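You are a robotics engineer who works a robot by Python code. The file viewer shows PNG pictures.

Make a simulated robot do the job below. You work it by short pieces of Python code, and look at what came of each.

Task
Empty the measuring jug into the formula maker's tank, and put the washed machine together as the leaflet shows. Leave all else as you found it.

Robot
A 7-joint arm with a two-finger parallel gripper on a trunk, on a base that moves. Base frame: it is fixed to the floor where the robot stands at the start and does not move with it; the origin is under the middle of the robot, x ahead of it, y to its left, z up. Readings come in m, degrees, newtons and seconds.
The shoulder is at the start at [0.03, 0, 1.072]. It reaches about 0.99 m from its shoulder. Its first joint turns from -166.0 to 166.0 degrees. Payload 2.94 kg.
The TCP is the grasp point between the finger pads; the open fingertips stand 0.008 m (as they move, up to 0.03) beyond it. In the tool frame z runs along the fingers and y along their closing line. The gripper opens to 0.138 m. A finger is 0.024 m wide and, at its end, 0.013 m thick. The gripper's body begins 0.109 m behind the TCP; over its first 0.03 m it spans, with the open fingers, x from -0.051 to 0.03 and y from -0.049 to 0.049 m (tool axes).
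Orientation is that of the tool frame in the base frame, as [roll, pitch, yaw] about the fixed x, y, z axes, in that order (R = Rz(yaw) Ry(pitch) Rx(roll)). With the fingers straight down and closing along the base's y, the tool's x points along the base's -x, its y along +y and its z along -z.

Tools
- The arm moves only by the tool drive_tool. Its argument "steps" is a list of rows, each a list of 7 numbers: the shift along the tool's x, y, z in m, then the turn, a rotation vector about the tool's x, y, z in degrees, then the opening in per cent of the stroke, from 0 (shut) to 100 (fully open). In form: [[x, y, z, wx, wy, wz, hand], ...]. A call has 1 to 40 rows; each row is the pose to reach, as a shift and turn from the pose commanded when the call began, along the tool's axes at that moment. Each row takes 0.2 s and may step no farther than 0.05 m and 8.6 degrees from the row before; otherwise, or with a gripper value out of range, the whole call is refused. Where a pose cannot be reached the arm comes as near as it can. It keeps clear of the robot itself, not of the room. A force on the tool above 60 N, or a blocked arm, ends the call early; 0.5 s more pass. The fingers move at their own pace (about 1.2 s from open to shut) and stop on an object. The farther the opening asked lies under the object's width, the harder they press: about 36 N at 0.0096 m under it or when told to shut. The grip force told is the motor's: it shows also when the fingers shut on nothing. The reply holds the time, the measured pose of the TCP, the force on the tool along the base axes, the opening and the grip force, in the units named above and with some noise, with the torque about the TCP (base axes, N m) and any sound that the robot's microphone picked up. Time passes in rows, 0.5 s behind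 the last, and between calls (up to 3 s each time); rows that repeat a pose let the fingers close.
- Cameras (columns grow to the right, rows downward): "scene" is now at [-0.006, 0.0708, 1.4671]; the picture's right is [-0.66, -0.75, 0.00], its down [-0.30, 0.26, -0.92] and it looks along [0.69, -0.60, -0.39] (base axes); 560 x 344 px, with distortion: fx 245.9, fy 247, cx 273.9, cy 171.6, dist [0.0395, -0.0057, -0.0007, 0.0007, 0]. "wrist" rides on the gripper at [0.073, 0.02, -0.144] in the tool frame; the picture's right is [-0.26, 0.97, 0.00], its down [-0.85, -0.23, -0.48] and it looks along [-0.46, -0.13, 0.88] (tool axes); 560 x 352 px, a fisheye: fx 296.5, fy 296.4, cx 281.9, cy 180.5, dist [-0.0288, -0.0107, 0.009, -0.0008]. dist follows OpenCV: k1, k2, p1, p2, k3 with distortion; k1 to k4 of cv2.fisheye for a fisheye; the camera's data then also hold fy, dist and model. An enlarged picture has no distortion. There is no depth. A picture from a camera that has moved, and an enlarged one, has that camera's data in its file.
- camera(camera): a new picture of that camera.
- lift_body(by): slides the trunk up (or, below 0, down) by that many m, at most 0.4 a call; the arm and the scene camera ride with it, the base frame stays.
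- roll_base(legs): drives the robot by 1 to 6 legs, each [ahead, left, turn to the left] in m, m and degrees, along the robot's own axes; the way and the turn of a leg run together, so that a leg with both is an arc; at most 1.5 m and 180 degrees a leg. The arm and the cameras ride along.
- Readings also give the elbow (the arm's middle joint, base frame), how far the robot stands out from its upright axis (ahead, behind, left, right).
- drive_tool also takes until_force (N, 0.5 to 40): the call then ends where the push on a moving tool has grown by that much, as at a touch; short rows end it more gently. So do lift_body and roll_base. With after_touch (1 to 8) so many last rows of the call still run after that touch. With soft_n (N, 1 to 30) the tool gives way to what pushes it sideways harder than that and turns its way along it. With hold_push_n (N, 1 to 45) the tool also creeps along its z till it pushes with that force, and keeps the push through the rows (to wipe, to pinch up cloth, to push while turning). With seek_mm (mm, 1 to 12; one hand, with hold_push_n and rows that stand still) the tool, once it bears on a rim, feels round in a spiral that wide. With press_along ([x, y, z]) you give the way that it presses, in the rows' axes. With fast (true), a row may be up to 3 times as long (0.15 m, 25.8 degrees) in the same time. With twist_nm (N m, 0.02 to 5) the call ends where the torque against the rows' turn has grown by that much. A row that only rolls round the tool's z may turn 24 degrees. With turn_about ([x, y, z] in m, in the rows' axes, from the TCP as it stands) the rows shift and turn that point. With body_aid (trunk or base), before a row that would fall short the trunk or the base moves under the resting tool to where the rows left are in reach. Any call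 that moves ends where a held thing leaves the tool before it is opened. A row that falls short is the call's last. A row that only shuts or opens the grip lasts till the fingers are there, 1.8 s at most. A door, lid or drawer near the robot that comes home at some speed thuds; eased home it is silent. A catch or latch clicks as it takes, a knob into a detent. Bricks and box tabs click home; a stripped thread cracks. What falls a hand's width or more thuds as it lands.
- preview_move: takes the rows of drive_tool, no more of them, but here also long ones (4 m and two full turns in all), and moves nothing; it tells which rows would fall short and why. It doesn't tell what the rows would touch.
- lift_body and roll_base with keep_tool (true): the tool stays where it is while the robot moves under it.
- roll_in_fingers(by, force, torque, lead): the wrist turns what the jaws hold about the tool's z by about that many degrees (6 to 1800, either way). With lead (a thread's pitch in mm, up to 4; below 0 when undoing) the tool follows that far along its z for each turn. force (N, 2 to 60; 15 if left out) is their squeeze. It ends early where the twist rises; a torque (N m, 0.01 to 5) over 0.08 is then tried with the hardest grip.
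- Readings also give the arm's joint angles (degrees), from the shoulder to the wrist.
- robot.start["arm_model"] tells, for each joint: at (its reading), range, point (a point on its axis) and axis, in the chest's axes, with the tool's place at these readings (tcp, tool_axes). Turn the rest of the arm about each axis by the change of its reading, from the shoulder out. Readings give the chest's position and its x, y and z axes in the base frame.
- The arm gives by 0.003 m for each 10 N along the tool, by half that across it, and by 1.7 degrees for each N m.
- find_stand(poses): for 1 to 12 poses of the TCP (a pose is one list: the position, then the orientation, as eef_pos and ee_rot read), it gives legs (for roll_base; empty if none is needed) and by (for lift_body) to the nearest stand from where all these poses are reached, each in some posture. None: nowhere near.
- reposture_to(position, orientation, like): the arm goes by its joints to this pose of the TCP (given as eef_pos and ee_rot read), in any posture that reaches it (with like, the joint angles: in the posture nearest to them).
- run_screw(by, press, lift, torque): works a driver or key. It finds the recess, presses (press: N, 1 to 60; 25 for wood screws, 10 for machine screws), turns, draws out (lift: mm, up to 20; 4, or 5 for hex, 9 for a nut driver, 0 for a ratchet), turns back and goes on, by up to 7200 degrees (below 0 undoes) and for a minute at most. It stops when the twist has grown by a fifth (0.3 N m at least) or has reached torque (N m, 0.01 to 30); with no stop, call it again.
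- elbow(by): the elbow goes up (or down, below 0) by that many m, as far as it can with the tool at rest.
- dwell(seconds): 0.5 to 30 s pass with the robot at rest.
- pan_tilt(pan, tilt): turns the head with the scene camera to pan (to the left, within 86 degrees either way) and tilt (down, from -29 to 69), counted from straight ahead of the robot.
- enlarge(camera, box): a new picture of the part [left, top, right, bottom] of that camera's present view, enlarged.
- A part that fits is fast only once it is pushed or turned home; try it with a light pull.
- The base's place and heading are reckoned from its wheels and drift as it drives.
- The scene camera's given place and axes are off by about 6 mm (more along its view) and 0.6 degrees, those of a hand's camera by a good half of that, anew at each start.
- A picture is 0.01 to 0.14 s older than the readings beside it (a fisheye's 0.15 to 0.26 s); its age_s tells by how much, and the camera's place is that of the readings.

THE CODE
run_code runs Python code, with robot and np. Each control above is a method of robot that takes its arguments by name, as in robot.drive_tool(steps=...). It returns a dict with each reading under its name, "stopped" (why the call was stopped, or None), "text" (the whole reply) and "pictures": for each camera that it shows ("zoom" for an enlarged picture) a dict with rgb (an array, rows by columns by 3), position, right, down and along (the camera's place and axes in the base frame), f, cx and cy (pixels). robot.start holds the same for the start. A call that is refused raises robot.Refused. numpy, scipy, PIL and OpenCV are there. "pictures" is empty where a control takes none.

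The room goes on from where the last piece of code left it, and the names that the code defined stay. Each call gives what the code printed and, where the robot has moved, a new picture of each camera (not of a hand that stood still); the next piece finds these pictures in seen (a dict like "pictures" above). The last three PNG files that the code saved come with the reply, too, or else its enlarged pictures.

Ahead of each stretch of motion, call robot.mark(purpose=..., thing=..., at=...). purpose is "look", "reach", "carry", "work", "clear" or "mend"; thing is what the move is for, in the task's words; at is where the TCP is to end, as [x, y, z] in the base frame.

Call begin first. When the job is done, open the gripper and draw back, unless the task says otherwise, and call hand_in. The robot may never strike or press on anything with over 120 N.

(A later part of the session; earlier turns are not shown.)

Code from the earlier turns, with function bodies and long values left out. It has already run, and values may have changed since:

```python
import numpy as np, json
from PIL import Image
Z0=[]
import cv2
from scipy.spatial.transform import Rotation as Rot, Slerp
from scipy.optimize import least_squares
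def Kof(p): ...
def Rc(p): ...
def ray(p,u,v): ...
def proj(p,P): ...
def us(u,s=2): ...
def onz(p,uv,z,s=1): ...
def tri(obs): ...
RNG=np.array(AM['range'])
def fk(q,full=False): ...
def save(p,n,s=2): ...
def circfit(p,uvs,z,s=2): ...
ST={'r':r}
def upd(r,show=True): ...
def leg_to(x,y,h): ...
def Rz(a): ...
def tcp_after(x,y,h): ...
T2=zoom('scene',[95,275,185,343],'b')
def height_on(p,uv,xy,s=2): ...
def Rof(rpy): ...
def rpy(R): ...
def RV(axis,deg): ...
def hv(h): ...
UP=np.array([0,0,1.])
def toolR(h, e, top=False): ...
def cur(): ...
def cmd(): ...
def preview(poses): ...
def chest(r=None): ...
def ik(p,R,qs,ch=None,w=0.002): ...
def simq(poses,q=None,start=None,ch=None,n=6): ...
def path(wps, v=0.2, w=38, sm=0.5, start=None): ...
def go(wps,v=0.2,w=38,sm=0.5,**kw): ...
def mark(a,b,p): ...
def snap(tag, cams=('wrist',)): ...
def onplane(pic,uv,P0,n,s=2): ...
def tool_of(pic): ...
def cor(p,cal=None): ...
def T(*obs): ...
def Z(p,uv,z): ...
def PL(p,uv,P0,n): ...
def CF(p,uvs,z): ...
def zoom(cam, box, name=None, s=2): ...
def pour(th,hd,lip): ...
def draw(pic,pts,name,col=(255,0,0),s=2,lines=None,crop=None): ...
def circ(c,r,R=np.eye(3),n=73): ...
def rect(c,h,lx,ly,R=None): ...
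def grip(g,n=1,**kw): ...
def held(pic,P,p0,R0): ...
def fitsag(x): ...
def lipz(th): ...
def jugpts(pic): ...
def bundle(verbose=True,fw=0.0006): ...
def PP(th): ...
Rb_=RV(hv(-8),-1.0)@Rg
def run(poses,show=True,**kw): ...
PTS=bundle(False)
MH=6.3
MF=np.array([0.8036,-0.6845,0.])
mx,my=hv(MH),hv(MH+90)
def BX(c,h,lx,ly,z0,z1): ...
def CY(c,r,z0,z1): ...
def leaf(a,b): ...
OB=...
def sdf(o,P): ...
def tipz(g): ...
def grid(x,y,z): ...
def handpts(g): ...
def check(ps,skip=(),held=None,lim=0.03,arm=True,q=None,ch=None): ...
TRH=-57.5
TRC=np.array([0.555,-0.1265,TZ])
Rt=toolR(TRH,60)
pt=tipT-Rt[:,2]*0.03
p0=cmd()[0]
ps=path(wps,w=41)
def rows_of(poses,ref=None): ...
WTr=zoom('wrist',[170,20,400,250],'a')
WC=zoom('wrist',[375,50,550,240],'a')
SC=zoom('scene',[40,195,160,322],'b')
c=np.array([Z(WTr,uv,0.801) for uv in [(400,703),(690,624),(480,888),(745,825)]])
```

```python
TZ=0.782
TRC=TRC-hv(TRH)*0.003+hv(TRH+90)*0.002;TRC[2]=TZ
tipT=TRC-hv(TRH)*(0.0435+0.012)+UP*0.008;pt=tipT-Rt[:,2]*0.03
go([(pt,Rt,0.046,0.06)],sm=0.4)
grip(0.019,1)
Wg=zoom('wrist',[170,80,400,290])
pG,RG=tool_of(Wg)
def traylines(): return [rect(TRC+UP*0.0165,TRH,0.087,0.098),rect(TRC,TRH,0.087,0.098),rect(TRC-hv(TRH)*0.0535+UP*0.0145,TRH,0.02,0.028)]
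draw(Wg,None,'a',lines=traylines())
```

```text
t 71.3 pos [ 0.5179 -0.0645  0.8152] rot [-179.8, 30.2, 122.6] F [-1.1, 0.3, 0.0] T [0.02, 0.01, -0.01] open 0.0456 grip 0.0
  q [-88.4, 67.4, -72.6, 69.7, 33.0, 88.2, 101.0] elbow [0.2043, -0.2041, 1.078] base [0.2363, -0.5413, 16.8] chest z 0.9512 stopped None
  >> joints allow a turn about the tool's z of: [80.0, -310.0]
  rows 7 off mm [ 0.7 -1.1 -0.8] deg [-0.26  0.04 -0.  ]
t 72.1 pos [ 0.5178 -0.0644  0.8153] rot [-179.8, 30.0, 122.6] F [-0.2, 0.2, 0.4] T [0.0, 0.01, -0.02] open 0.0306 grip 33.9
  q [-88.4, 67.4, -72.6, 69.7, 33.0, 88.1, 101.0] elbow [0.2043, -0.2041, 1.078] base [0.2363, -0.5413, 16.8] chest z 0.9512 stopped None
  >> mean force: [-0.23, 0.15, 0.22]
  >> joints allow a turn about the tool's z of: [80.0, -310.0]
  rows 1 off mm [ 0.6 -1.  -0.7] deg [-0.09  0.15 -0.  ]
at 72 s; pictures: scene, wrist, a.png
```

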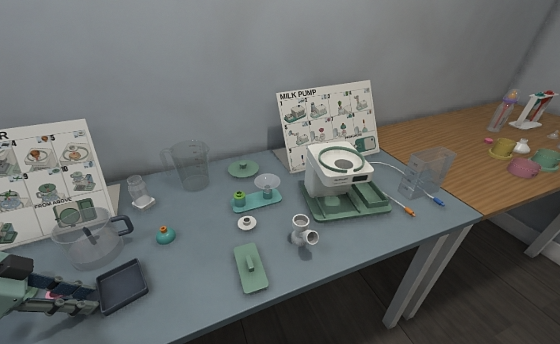

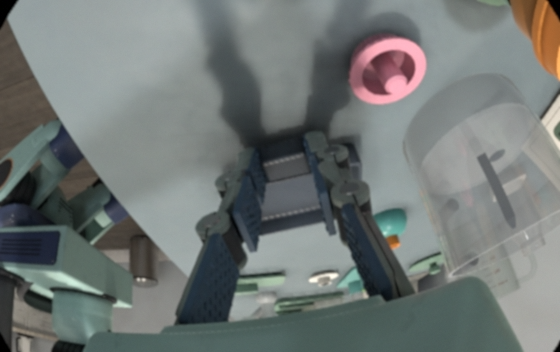

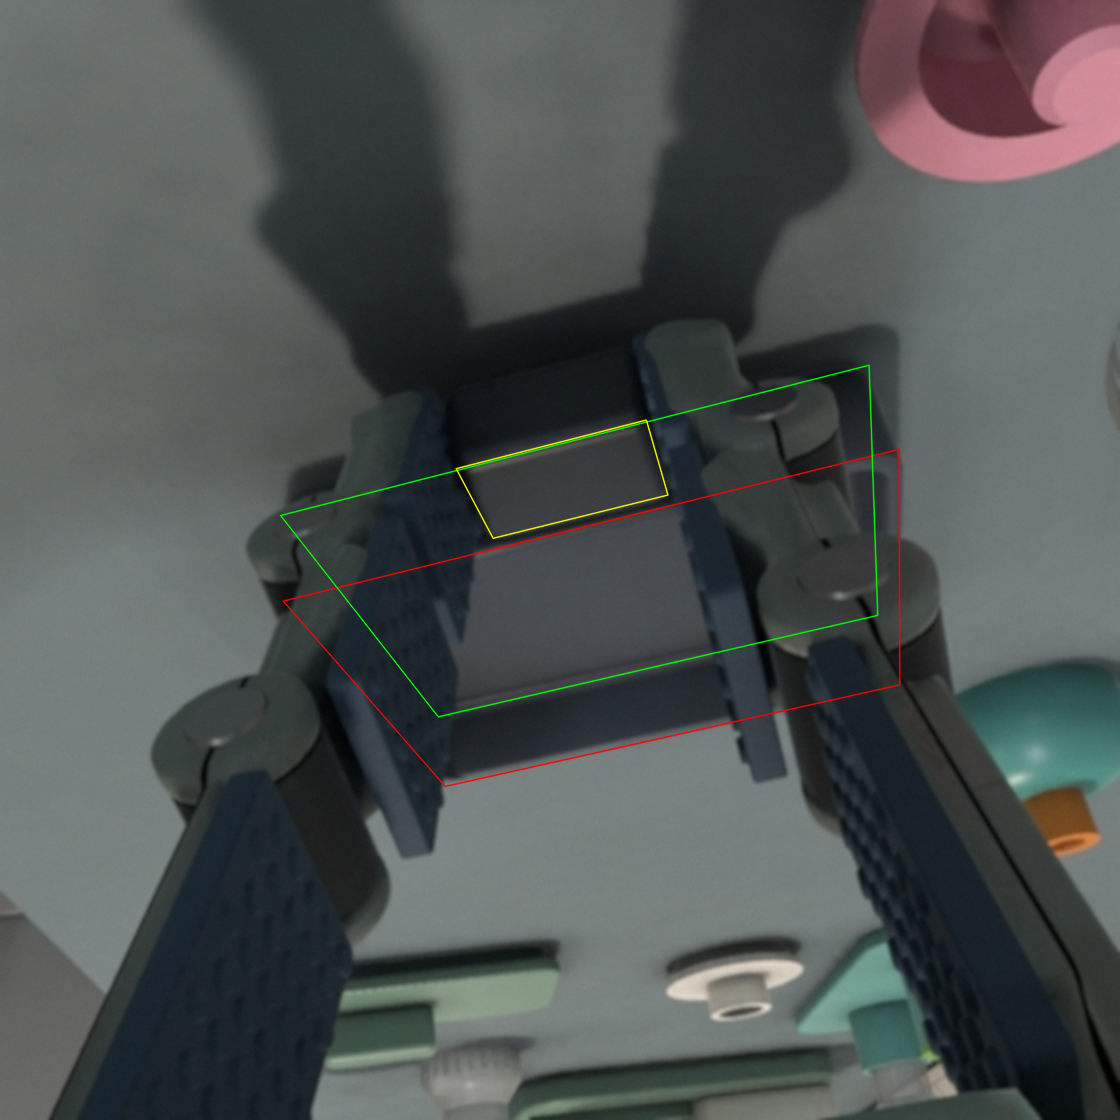

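```python
class Held:
    def __init__(s,c,h,pG,RG):
        s.c=RG.T@(np.array(c)-pG);s.R=RG.T@Rz(h)
    def tool(s,c,h):
        Ro=Rz(h) if np.isscalar(h) else h
        R=Ro@s.R.T;return np.array(c)-R@s.c,R
    def at(s,p,R): return p+R@s.c,R@s.R
    def pts(s,P): return s.c+np.array(P)@s.R.T
HT=Held(TRC,TRH,pG,RG);print(HT.c);HT.c[1]=0
TRpts=HT.pts(grid([-.0435,0,.0435],[-.049,0,.049],[0,.017]))
BZ=0.7985;g=0.019
def TP(c,h): return (*HT.tool(c,h),g)
pre=MF-mx*0.15+UP*(BZ+0.006)
wps=[TP(TRC+UP*0.04,TRH)+(0.1,),TP([0.62,-0.36,0.91],-30),TP([0.67,-0.58,0.915],-3),TP(pre+UP*0.085,MH),TP(pre,MH)+(0.12,)]
ps=path(wps);q=check(ps,held=(0.03,TRpts),skip=('table',));preview(ps);
```

```text
[-0.0436 -0.      0.0626]
rows 25 near {'bulb': (0.0237, 4), 'head': (0.0006, 17), 'mbase': (0.0057, 24)}
  ik err 0.0 q end [ -82.    5. -145.  143.   53.   33.  -95.] min [-141.    5. -147.   69.    7.   33.  -95.] max [-81.  67. -73. 143.  53.  90. 101.]
every row is in reach
at 72 s; pictures: scene, wrist
```

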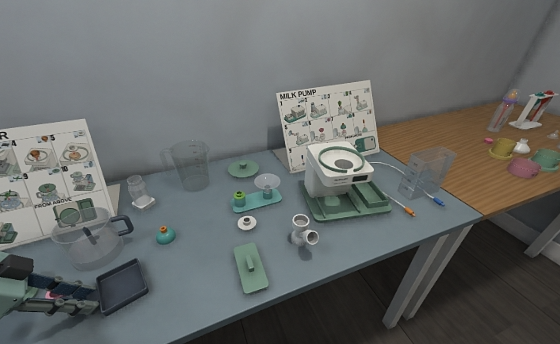

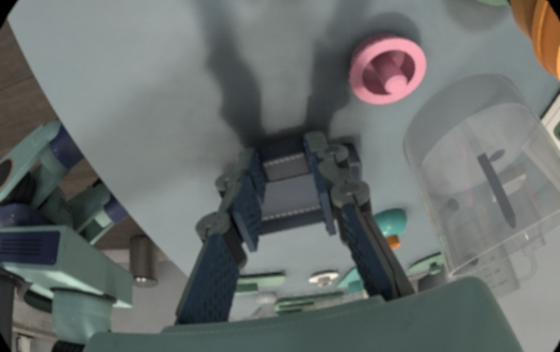

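```python
def natural(p,R,q3=0,ch=None,q7=None):
    c,C=ch or chest();w=C.T@(p-R[:,2]*0.272-c)-[0.03,0,0];b=-np.degrees(np.arctan2(w[1],w[0]));pl=C.T@(p-c);Rl=C.T@R;best=None
    def f(q):
        a,B=fk(q);return np.r_[(a-pl)*10,Rot.from_matrix(B@Rl.T).as_rotvec()*3,0.05*np.radians(q[2]-q3)]
    for s7 in ([q7] if q7 is not None else (0,-110,110)):
        s=least_squares(f,np.array([b,20,q3,100,0,50,s7],float),bounds=(RNG[:,0],RNG[:,1]))
        if best is None or s.cost<best.cost-1e-9: best=s
    return best.x,round(float(np.linalg.norm(best.fun[:3])/10),4)
def jpath(qa,qb,g,n=20):
    c,C=chest();out=[]
    for q in np.linspace(qa,qb,n):
        a,B=fk(q);out.append((c+C@a,C@B,g))
    return out
up=TP([0.575,-0.2,0.90],-50)
ps=path([TP(TRC+UP*0.04,TRH)+(0.1,),up]);qa=check(ps,held=(0.03,TRpts),skip=('table',))
tgt=TP(MF-mx*0.165+UP*0.895,MH)
for q3 in (0,-20,-40):
    qb,e=natural(*tgt[:2],q3);print(np.round(qb),e)
    jp=jpath(qa,qb,g);check(jp,held=(0.03,TRpts),arm=False,lim=0.05);print(np.round([HT.at(p,R)[0] for p,R,_ in jp[::3]],3).tolist())
```

```text
rows 8 near {}
  ik err 0.0 q end [-99.  53. -83.  86.  22.  84.  86.] min [-99.  53. -83.  69.  22.  84.  86.] max [-88.  67. -73.  86.  33.  90. 101.]
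[ 65. -16.  -0. 135.  34.  47. -74.] 0.0
rows 20 near {'bulb': (0.0328, 2), 'table': (-0.0163, 7), 'valve': (0.0383, 6), 'pump': (-0.0204, 11), 'spout': (-0.0067, 12), 'shield': (0.0247, 11), 'mbase': (0.0053, 13), 'head': (0.0124, 18)}
[[0.575, -0.2, 0.9], [0.655, -0.311, 0.828], [0.685, -0.401, 0.786], [0.699, -0.47, 0.783], [0.705, -0.536, 0.813], [0.694, -0.608, 0.856], [0.657, -0.68, 0.89]]
[ 41. -17. -20. 135.  25.  43. -66.] 0.0
rows 20 near {'bulb': (0.0427, 2), 'table': (-0.0124, 10), 'valve': (0.0252, 6), 'pump': (-0.0144, 12), 'shield': (0.0211, 10), 'spout': (-0.0052, 12), 'mbase': (-0.0059, 13), 'head': (0.0173, 18)}
[[0.575, -0.2, 0.9], [0.659, -0.307, 0.846], [0.695, -0.403, 0.81], [0.706, -0.481, 0.799], [0.705, -0.55, 0.815], [0.69, -0.618, 0.849], [0.656, -0.682, 0.885]]
[ 15. -22. -40. 135.  11.  40. -52.] 0.0
rows 20 near {'table': (0.0218, 11), 'valve': (0.0175, 6), 'shield': (0.014, 9), 'pump': (-0.0099, 10), 'spout': (-0.0019, 12), 'mbase': (0.0082, 12), 'head': (0.0206, 18)}
[[0.575, -0.2, 0.9], [0.661, -0.305, 0.87], [0.702, -0.407, 0.844], [0.713, -0.495, 0.83], [0.706, -0.568, 0.833], [0.686, -0.631, 0.854], [0.653, -0.686, 0.884]]
at 72 s; pictures: none, as the robot has not moved
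```

```python
home=MF-mx*0.0435+UP*(BZ+0.001)
wps=[TP(TRC+UP*0.04,TRH)+(0.1,),TP([0.62,-0.36,0.905],-30),TP([0.64,-0.55,0.905],-8),TP(MF-mx*0.17+UP*0.885,MH),TP(pre,MH)+(0.12,)]
ps=path(wps);q=check(ps,held=(0.03,TRpts),skip=('table',))
p2=path([TP(home,MH)+(0.08,)],start=ps[-1][:2]);check(p2,held=(0.03,TRpts),skip=('table',),q=q);preview(ps+p2);
```

```text
rows 25 near {'bulb': (0.0224, 4), 'spout': (0.025, 17), 'head': (0.0272, 17), 'mbase': (0.0057, 24)}
  ik err 0.0 q end [ -79.    5. -142.  143.   53.   33.  -96.] min [-143.    5. -147.   69.    7.   33.  -96.] max [-77.  67. -73. 145.  53.  90. 101.]
rows 10 near {'mbase': (0.0005, 9), 'col': (0.0, 9)}
  ik err 0.0 q end [ -95.  -10. -140.  130.   32.   21.  -64.] min [ -95.  -10. -142.  130.   32.   21.  -95.] max [ -79.    5. -137.  142.   53.   33.  -64.]
every row is in reach
at 72 s; pictures: scene, wrist
```

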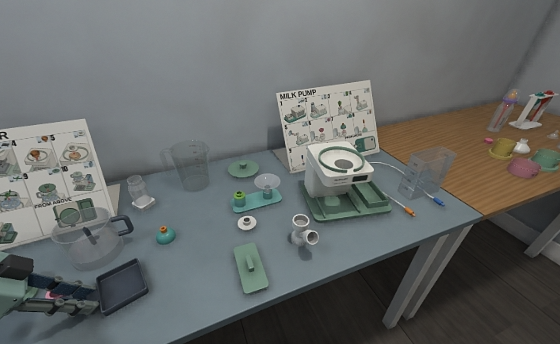

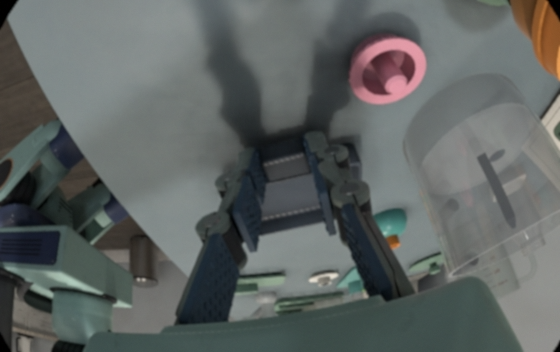

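```python
mark('carry','drip tray',TP(home,MH)[0])
run(path(wps,v=0.17,w=30))
Wp=zoom('wrist',[150,90,420,330])
def tl(pic):
    c,R=HT.at(*tool_of(pic));return [rect(c+R[:,2]*0.0165,0,0.087,0.098,R),rect(MF-mx*0.04+UP*0.807,MH,0.08,0.102)]
draw(Wp,[PTS['lrail'],PTS['rrail'],PTS['sFL'],PTS['sFR']],'a',lines=tl(Wp))
```

```text
t 80.0 pos [ 0.5867 -0.7083  0.8383] rot [-179.7, 29.9, -173.9] F [0.6, 0.2, -0.8] T [-0.01, 0.03, 0.0] open 0.0298 grip 34.0
  q [-38.9, -60.0, -72.7, 142.4, -67.7, 47.3, 17.7] elbow [0.1152, -0.8105, 1.1388] base [0.2363, -0.5412, 16.8] chest z 0.9513 stopped None
  >> joints allow a turn about the tool's z of: [250.0, -190.0]
  rows 28 off mm [0.8 0.2 1.3] deg [-0.13  0.01 -0.34]
at 80 s; pictures: scene, wrist, a.png
```

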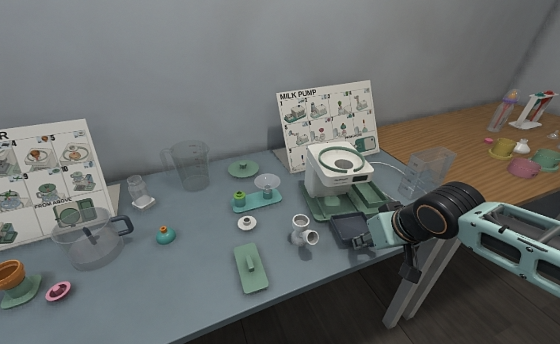

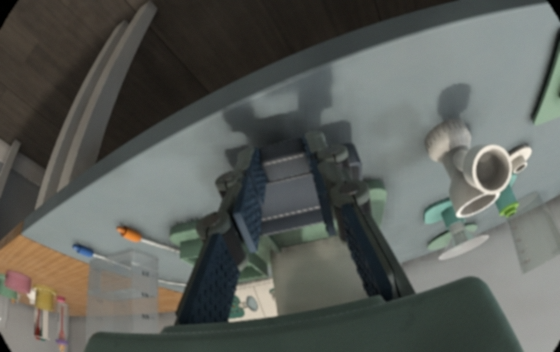

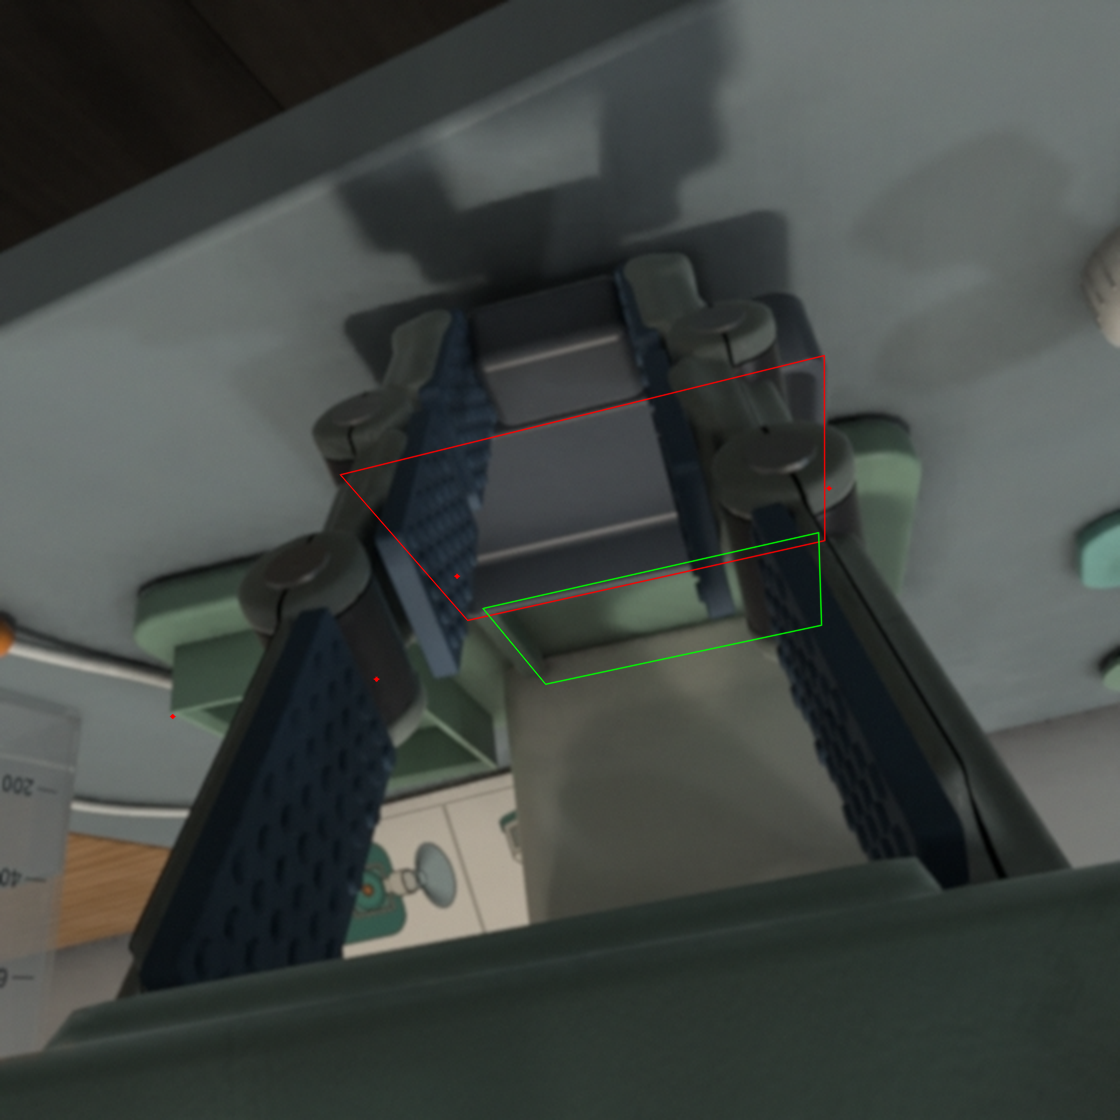

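```python
go([TP(MF-mx*0.12+UP*(BZ+0.003),MH)+(0.05,),TP(MF-mx*0.105+UP*(BZ+0.002),MH)+(0.03,)],sm=0.3,until_force=5)
Sp=zoom('scene',[305,178,400,250]);draw(Sp,None,'a',lines=[rect(MF-mx*0.04+UP*0.807,MH,0.08,0.102)])
if not ST['r']['stopped']:
    go([TP(MF-mx*0.040+UP*(BZ+0.001),MH)+(0.025,)],sm=0.1,until_force=5)
    Sp2=zoom('scene',[305,170,400,242],'b')
```

```text
t 82.5 pos [ 0.6308 -0.7036  0.8318] rot [-179.9, 29.7, -173.4] F [-0.9, 2.1, 0.0] T [0.1, 0.06, 0.28] open 0.0298 grip 33.6
  q [-48.8, -56.4, -78.7, 137.4, -69.8, 44.2, 21.3] elbow [0.1713, -0.8208, 1.1536] base [0.2363, -0.5412, 16.8] chest z 0.9513 stopped None
  >> joints allow a turn about the tool's z of: [250.0, -200.0]
  rows 8 off mm [ 0.1 -0.1 -1.2] deg [0.02 0.23 0.26]
t 85.9 pos [ 0.6908 -0.6969  0.8306] rot [-179.9, 29.9, -173.6] F [-1.6, 0.3, -1.2] T [0.02, 0.09, 0.05] open 0.0298 grip 33.8
  q [-61.6, -54.0, -85.4, 129.6, -71.7, 43.1, 25.6] elbow [0.2382, -0.8231, 1.1665] base [0.2364, -0.5413, 16.8] chest z 0.9509 stopped stopped in row 14: the force on the tool changed by as much as was asked; the commanded pose now lies on the row's line, as far along as the tool got
  >> joints allow a turn about the tool's z of: [240.0, -200.0]
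  >> stopped in row 14: the force on the tool changed by as much as was asked; the commanded pose now lies on the row's line, as far along as the tool got
at 86 s; pictures: scene, wrist, a.png, b.png
```

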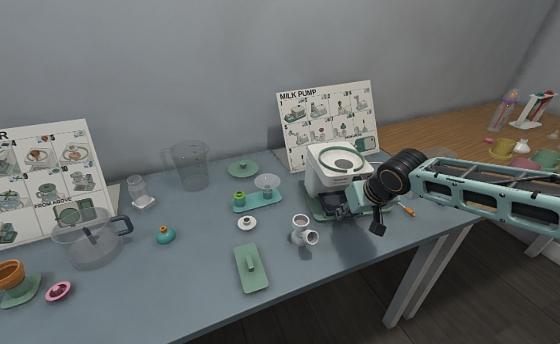

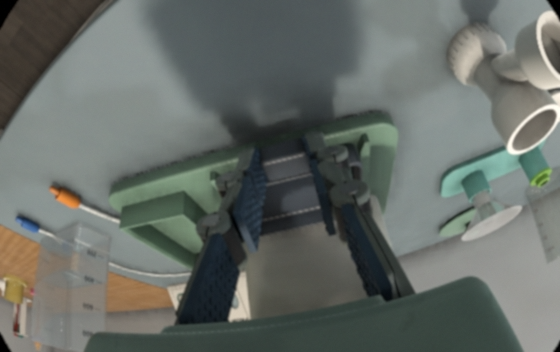

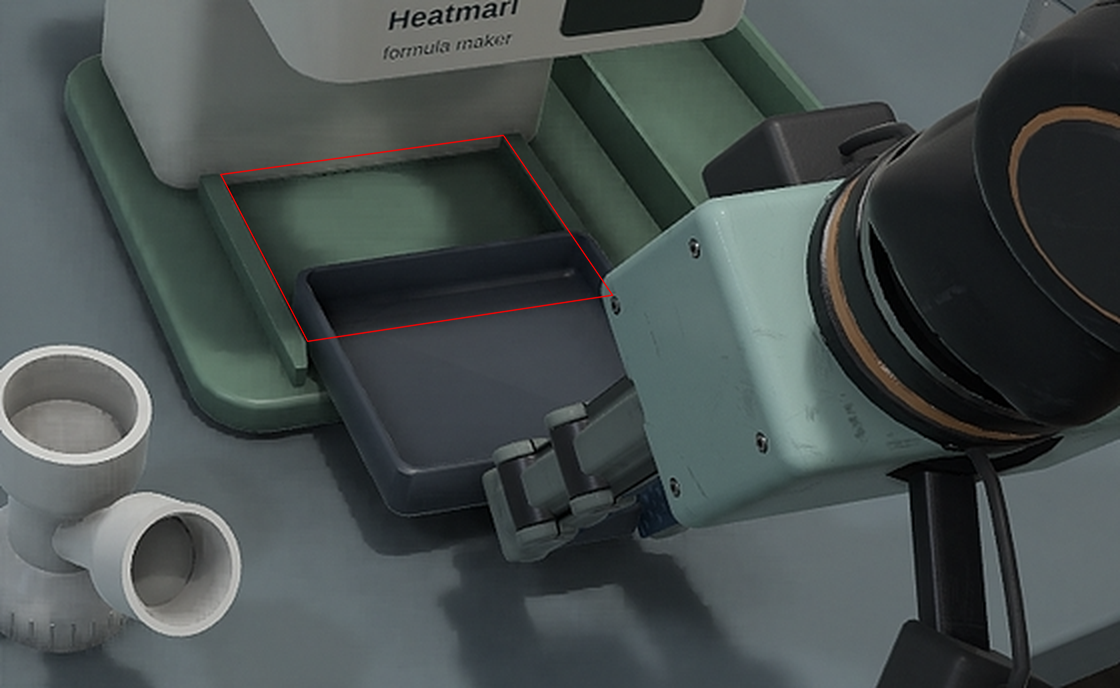

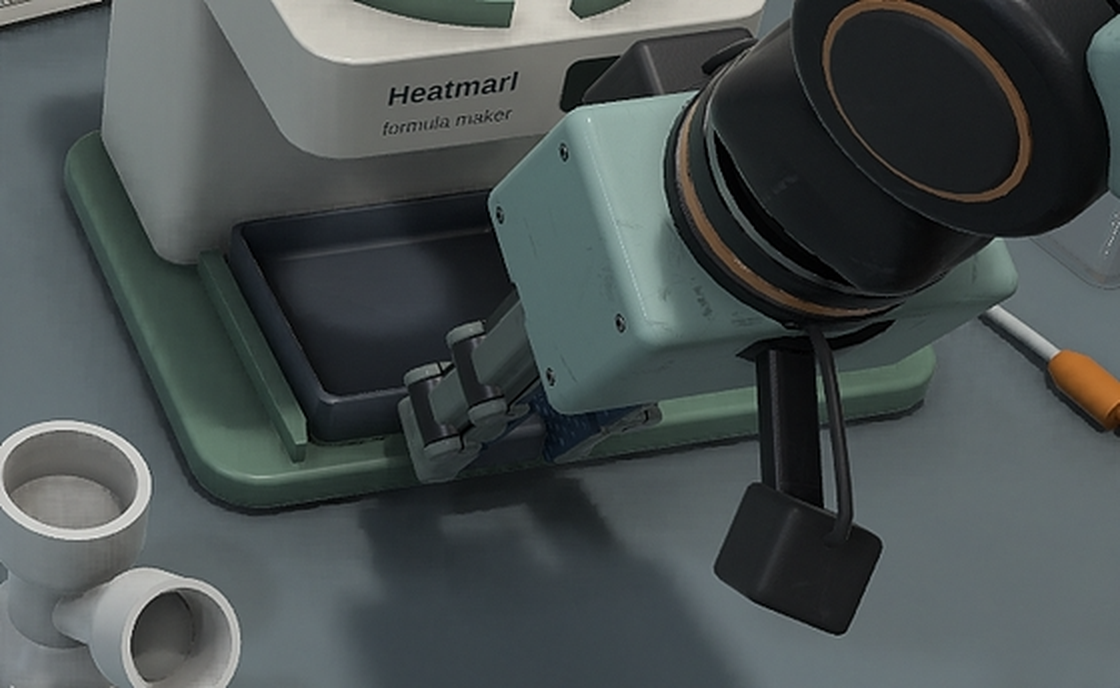

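```python
p0,R0=cmd();print(HT.at(*cur())[0],(HT.at(*cur())[0]-MF)@mx)
mark('work','drip tray',p0+mx*0.002)
run([(p0+mx*0.001-UP*0.0004,R0,g),(p0+mx*0.002-UP*0.0008,R0,g)]+[(p0+mx*0.002-UP*0.0008,R0,g)]*1)
Sp3=zoom('scene',[305,170,400,242])
Sp4=zoom('scene',[310,188,360,224],'a')
print(np.abs(Sp3['rgb'].astype(int)-Sp2['rgb'])[100:250,20:120].mean())
def shift(a,b,box):
    x0,y0,x1,y1=box;f=lambda p:cv2.cvtColor(p['rgb'],cv2.COLOR_RGB2GRAY)[y0:y1,x0:x1].astype(np.float32)
    return cv2.findTransformECC(f(a),f(b),np.eye(2,3,dtype=np.float32),cv2.MOTION_TRANSLATION)[1][:,2]
print(shift(Sp2,Sp3,(140,0,270,80)),shift(Sp2,Sp3,(0,200,100,330)),shift(Sp2,Sp3,(112,100,200,200)))
```

```text
[ 0.7594 -0.6893  0.798 ] -0.04450522634684886
t 86.6 pos [ 0.6908 -0.6969  0.8305] rot [179.9, 29.9, -173.6] F [-5.2, 0.3, 1.8] T [0.06, 0.02, 0.07] open 0.0298 grip 33.9
  q [-61.8, -54.0, -85.5, 129.5, -71.7, 43.1, 25.6] elbow [0.2383, -0.8263, 1.1642] base [0.2362, -0.5412, 16.7] chest z 0.9508 stopped None
  >> joints allow a turn about the tool's z of: [240.0, -200.0]
  rows 3 off mm [-2.  -0.2 -0.8] deg [0.21 0.05 0.16]
1.5503555555555555
[-0.4352  0.0101] [-0.2217 -0.242 ] [-0.2827  0.1076]
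at 87 s; pictures: scene, wrist, a.png
```

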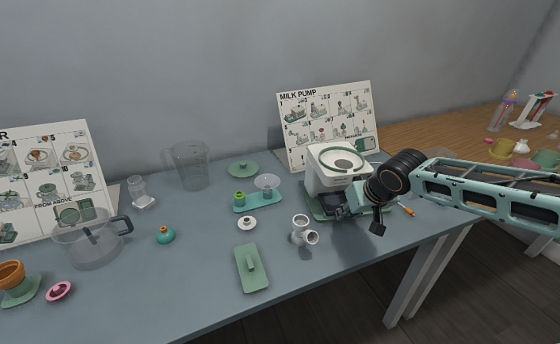

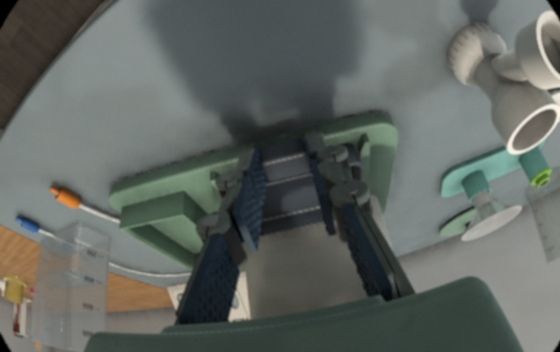

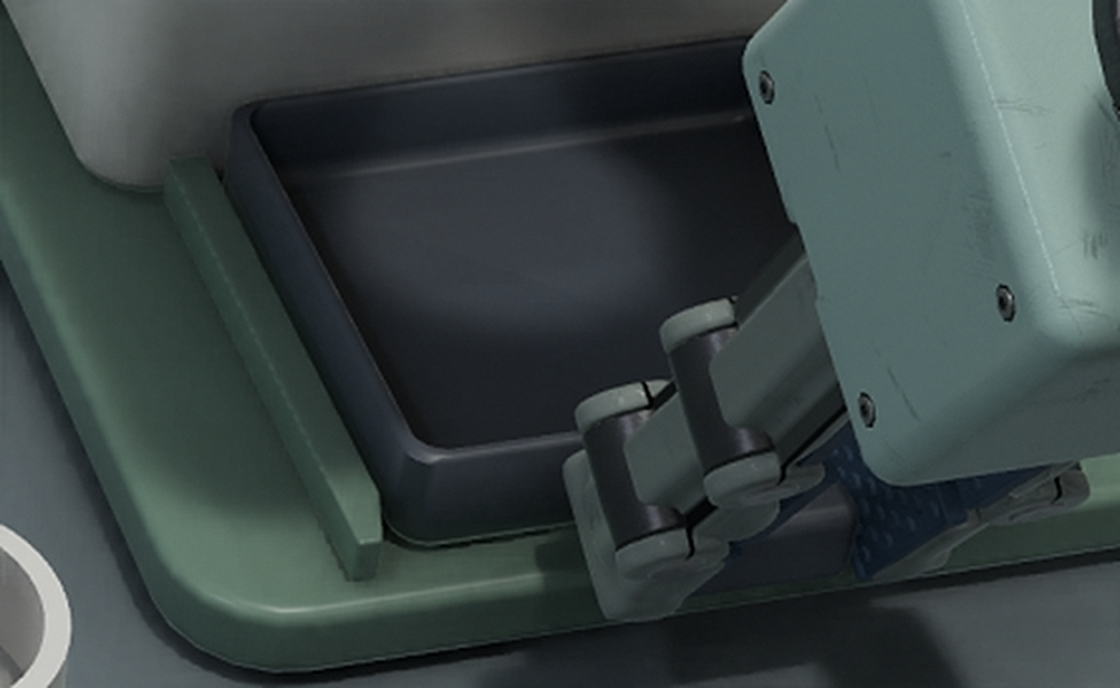

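```python
TRHOME=HT.at(*cur())[0]
im=Image.fromarray(Z0[1]['rgb']).resize((1120*2,688*2),Image.LANCZOS).crop((1400,100,2240,700));im.save('a.png')
```

```text
at 87 s; pictures: a.png
```

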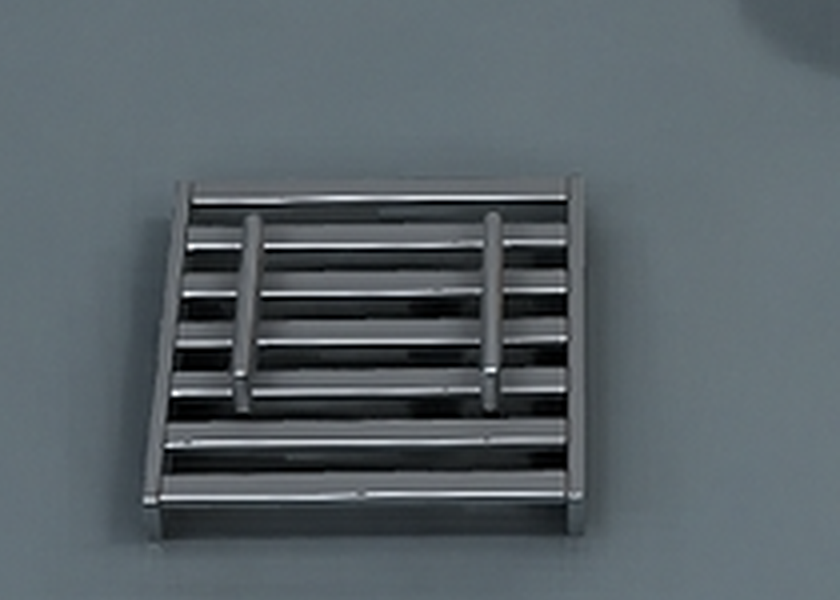

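```python
f=lambda u,v:((u+1400)/2,(v+100)/2)
b=Z(Z0[1],f(574,538),TZ);print(b,height_on(cor(Z0[1]),f(575,497),b))
c=np.array([Z(Z0[1],f(*uv),0.798) for uv in [(176,179),(585,174),(584,498),(142,502)]]);print(c,c.mean(0),np.linalg.norm(c-np.roll(c,1,0),axis=1),[np.degrees(np.arctan2(*(c[i]-c[j])[1::-1])) for i,j in((0,3),(1,2),(0,1),(3,2))])
b=Z(Z0[1],f(490,410),0.798);print(b,height_on(cor(Z0[1]),f(491,371),b))
c2=np.array([Z(Z0[1],f(*uv),0.812) for uv in [(253,213),(493,210),(491,373),(241,376)]]);print(c2.mean(0),np.linalg.norm(c2-np.roll(c2,1,0),axis=1))
GC=np.r_[c.mean(0)[:2],TZ];GH=4.6
Rr=toolR(GH,42);tipG=GC-hv(GH)*0.003+UP*(0.016+0.0105);pr=tipG-Rr[:,2]*0.0294
p0,R0=cmd();ST['g']=0.046
w1=[(p0-R0[:,2]*0.04-mx*0.01,R0,0.046,0.1),((0.61,-0.62,0.95),toolR(5,55),0.06),((0.53,-0.3,0.96),toolR(5,50),0.08),(pr-Rr[:,2]*0.07+UP*0.03-hv(107)*0.13,Rr,0.08)]
ps=path(w1);q=check(ps);preview(ps);ST['g']=g
```

```text
[0.4202 0.1903 0.782 ] [0.4202 0.19   0.7968]
[[0.4888 0.2859 0.798 ]
 [0.4978 0.1951 0.798 ]
 [0.4194 0.188  0.798 ]
 [0.4109 0.2781 0.798 ]] [0.4542 0.2368 0.798 ] [0.0783 0.0912 0.0787 0.0905] [np.float64(5.700957180043806), np.float64(5.157996627242455), np.float64(95.63671180417087), np.float64(95.38863147004447)]
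[0.4377 0.2095 0.798 ] [0.4378 0.209  0.8117]
[0.4543 0.2367 0.812 ] [0.0396 0.0519 0.0396 0.0517]
rows 27 near {'table': (0.0194, 0), 'mbase': (0.0057, 0)}
  ik err 0.0 q end [-72.  47.   9.  63. -56.  79. 107.] min [-72. -55. -85.  63. -71.  43.  23.] max [-43.  47.   9. 146. -47.  79. 113.]
every row is in reach
at 87 s; pictures: scene, wrist
```

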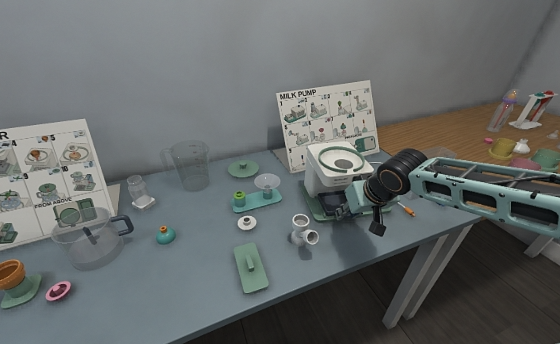

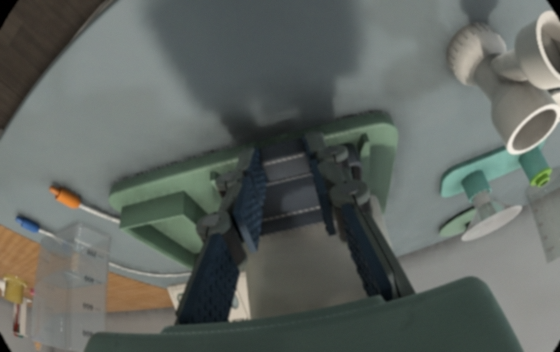

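```python
GH=5.5;Rr=toolR(GH,42);tipG=GC-hv(GH)*0.003+UP*(0.016+0.0105);pr=tipG-Rr[:,2]*0.0294
p0,R0=cmd();pb=p0-mx*0.0015+UP*0.0005
mark('clear','drip tray',w1[0][0])
run([(pb,R0,0.026),(pb,R0,0.046)],show=False)
ps=path(w1,v=0.19)
run(ps[:5],show=False)
mark('reach','grille',pr)
run(ps[5:])
def roll(legs,**kw):
    r=upd(robot.roll_base(legs=legs,**kw));ST['cmd']=None;return r
def settle():
    w=robot.camera(camera='wrist')['pictures']['wrist'];w['Rb']=Rc(w);w['cam']='wrist';ST['cmd']=tool_of(w);return w
roll([[0,0.13,0]]);settle()
WG=zoom('wrist',[170,0,400,200]);draw(WG,None,'a',lines=[rect(GC+UP*0.016,GH,0.0785,0.091),rect(GC+UP*0.03,GH,0.04,0.056)])
```

```text
t 94.0 pos [0.4187 0.1051 0.9036] rot [179.9, 48.1, -175.8] F [-0.2, 0.6, 0.1] T [0.01, 0.01, 0.0] open 0.0792 grip 0.0
  q [-71.7, 47.0, 9.9, 63.4, -56.7, 79.6, 107.5] elbow [0.2619, -0.2487, 1.1704] base [0.2363, -0.5413, 16.8] chest z 0.9497 stopped None
  >> joints allow a turn about the tool's z of: [70.0, -280.0]
  rows 24 off mm [ 3.1 -1.2 -1.4] deg [ 0.07 -0.09 -0.33]
t 95.7 pos [0.3806 0.2309 0.9035] rot [179.8, 48.1, -175.8] F [-0.9, -0.2, -0.1] T [-0.04, 0.02, -0.02] open 0.0792 grip 0.1
  q [-71.7, 46.9, 9.9, 63.6, -56.8, 79.5, 107.6] elbow [0.2228, -0.1252, 1.172] base [0.1929, -0.4206, 17.3] chest z 0.9502 stopped None
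at 96 s; pictures: scene, wrist, a.png
```

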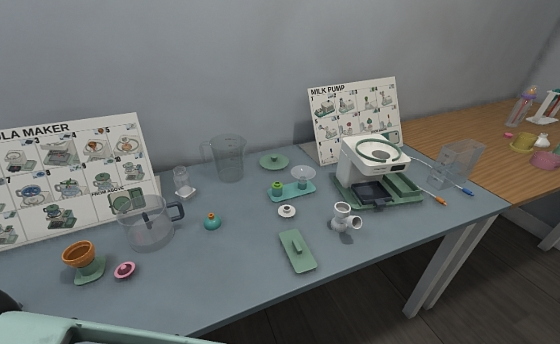

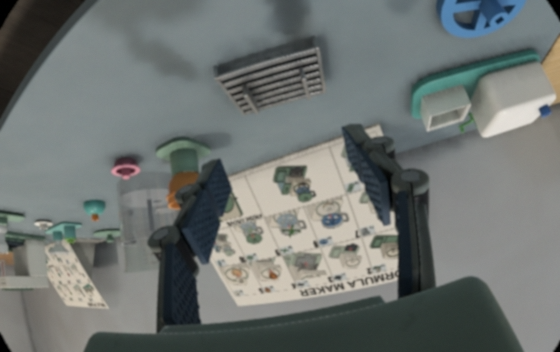

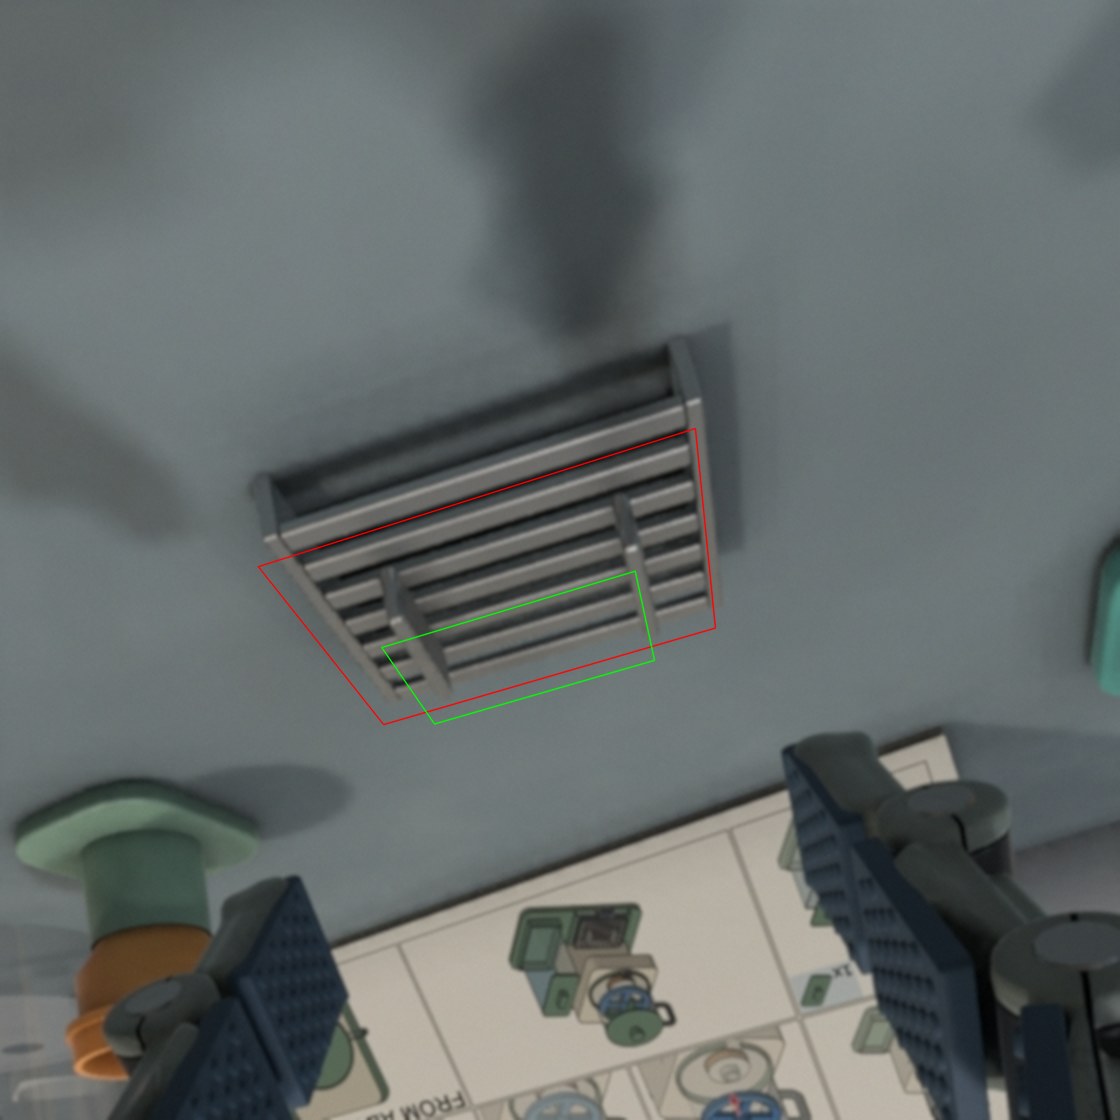

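```python
B0=snap('B0')
uvs=[(264,542),(702,400),(720,603),(389,702)]
for z in (0.798,0.795,0.792):
    c=np.array([Z(WG,uv,z) for uv in uvs]);print(z,c.mean(0),np.linalg.norm(c-np.roll(c,1,0),axis=1),[np.degrees(np.arctan2(*(c[i]-c[j])[1::-1])) for i,j in((3,0),(2,1),(1,0),(2,3))])
MB=zoom('scene',[325,128,435,213])
def machlines(): return [circ([0.7856,-0.6867,0.959],0.064),circ([0.765,-0.689,0.951],0.026),rect(TRHOME+UP*0.0165,MH,0.087,0.098)]
draw(MB,[PTS[k] for k in ('lrail','rrail','sFL','sFR','nL','nR')],'a',lines=machlines())
FB=zoom('scene',[50,190,195,290],'b')
```

```text
0.798 [0.4451 0.2392 0.798 ] [0.0745 0.0885 0.0742 0.0876] [np.float64(6.216346087523951), np.float64(5.511465949459991), np.float64(95.89096359939795), np.float64(96.06300292459463)]
0.795 [0.4497 0.2393 0.795 ] [0.076  0.0903 0.0758 0.0894] [np.float64(6.21634608752397), np.float64(5.511465949459986), np.float64(95.89096359939794), np.float64(96.06300292459458)]
0.792 [0.4544 0.2393 0.792 ] [0.0775 0.0921 0.0773 0.0912] [np.float64(6.216346087523959), np.float64(5.511465949460022), np.float64(95.89096359939794), np.float64(96.0630029245946)]
at 96 s; pictures: a.png, b.png
```

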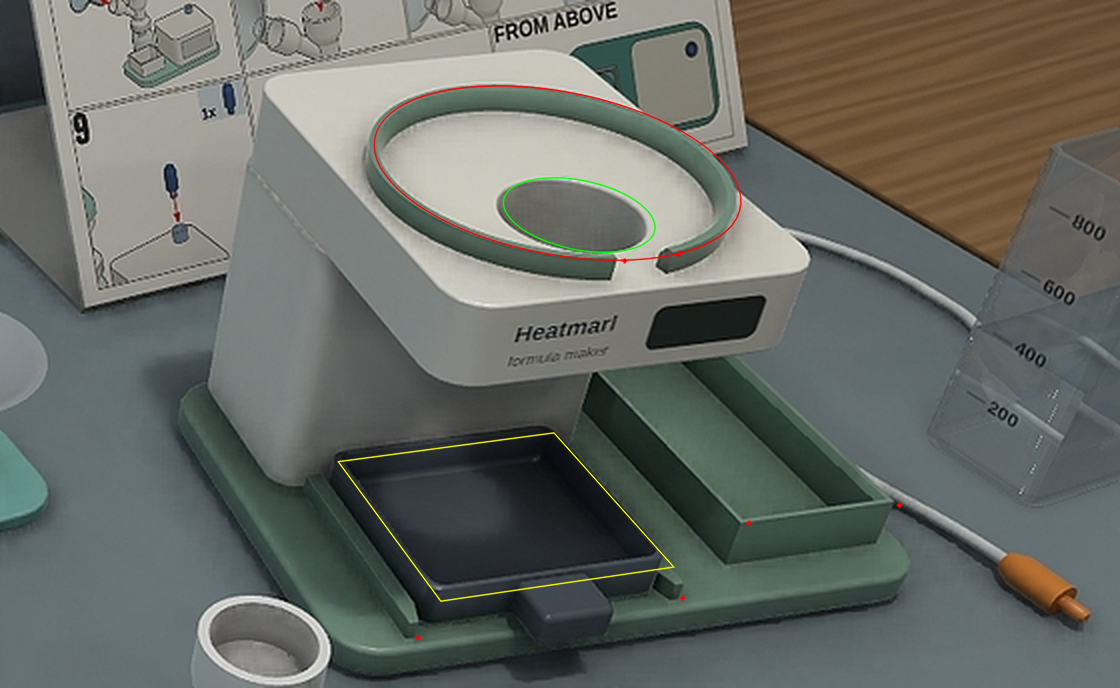

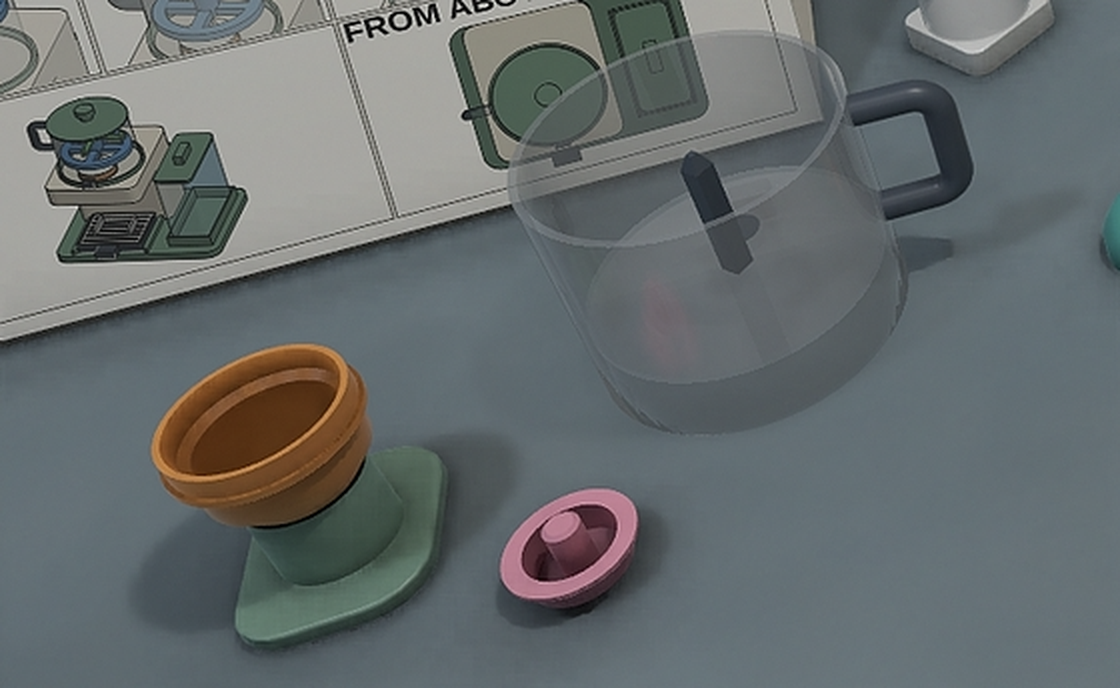

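```python
PTS['shaft']=T((SC,(470,175)),(WC,(450,786)))[0];print(T((SC,(470,175)),(WC,(450,786))))
def loc(picks,c0=np.array([0.78,-0.69,0]),z=False):
    def f(x):
        out=[]
        for pic,P,uv in picks:
            P=PTS[P] if isinstance(P,str) else np.array(P);Pw=Rz(x[2])@(P-c0)+c0+[x[0],x[1],x[3]];o,d=ray(cor(pic),*us(uv));out.append(np.cross(Pw-o,d))
        return np.r_[np.concatenate(out),x[3]*(0.01 if z else 100)]
    s=least_squares(f,np.zeros(4),x_scale=[.001,.001,.1,.001]);print('loc',s.x,np.round(np.linalg.norm(s.fun[:-1].reshape(-1,3),axis=1)*1000,1))
    x=s.x;return (lambda P:(np.array(P)-c0)@Rz(x[2]).T+c0+[x[0],x[1],x[3]]),x[2]
WB,dH=loc([(MB,k,uv) for k,uv in dict(lrail=(411,637),rrail=(674,598),sFL=(743,521),sFR=(893,503),nL=(616,261),nR=(670,255),dot=(691,49),lc=(748,145),t8=(1089,226),t2=(1002,414)).items()]+[(FB,'shaft',(692,153))])
for z in (0.815,0.818):
    c=np.array([Z(MB,uv,z) for uv in [(331,453),(553,424),(665,556),(432,591)]]);print((c-WB(MF))@hv(MH+dH),(c-WB(MF))@hv(MH+dH+90))
GC=np.array([0.451,0.2393,0.779]);GH=5.9;Rr=toolR(GH,42);tipG=GC-hv(GH)*0.003+UP*(0.0155+0.009);pr=tipG-Rr[:,2]*0.0285
go([(pr+UP*0.035-hv(GH)*0.012,Rr,0.072,0.12),(pr+UP*0.009,Rr,0.072,0.06)],sm=0.4)
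WG2=zoom('wrist',[190,70,390,250]);draw(WG2,None,'a',lines=[rect(GC+UP*0.0155,GH,0.077,0.091),rect(GC+UP*0.0295,GH,0.04,0.056)])
```

```text
(array([ 0.6663, -0.0209,  0.871 ]), [0.0009, 0.0009])
loc [0.001  0.0025 0.0409 0.    ] [0.5 0.8 0.7 0.6 0.6 0.7 1.  1.  0.2 0.7 1. ]
[ 0.0027  0.0024 -0.0837 -0.0842] [ 0.0476 -0.0535 -0.051   0.0478]
[-0.0007 -0.0011 -0.0866 -0.0871] [ 0.0498 -0.0507 -0.0482  0.05  ]
t 97.3 pos [0.4268 0.2369 0.8325] rot [179.9, 48.2, -174.4] F [-0.8, 1.4, -0.2] T [-0.02, -0.02, -0.05] open 0.0714 grip 0.0
  q [-68.4, 51.3, 7.6, 67.4, -59.2, 70.2, 110.7] elbow [0.2412, -0.1093, 1.1505] base [0.1931, -0.4211, 17.3] chest z 0.9502 stopped None
  >> joints allow a turn about the tool's z of: [110.0, -280.0]
  rows 7 off mm [-0.1  0.1  0.9] deg [ 0.09 -0.19 -0.23]
at 97 s; pictures: scene, wrist, a.png
```

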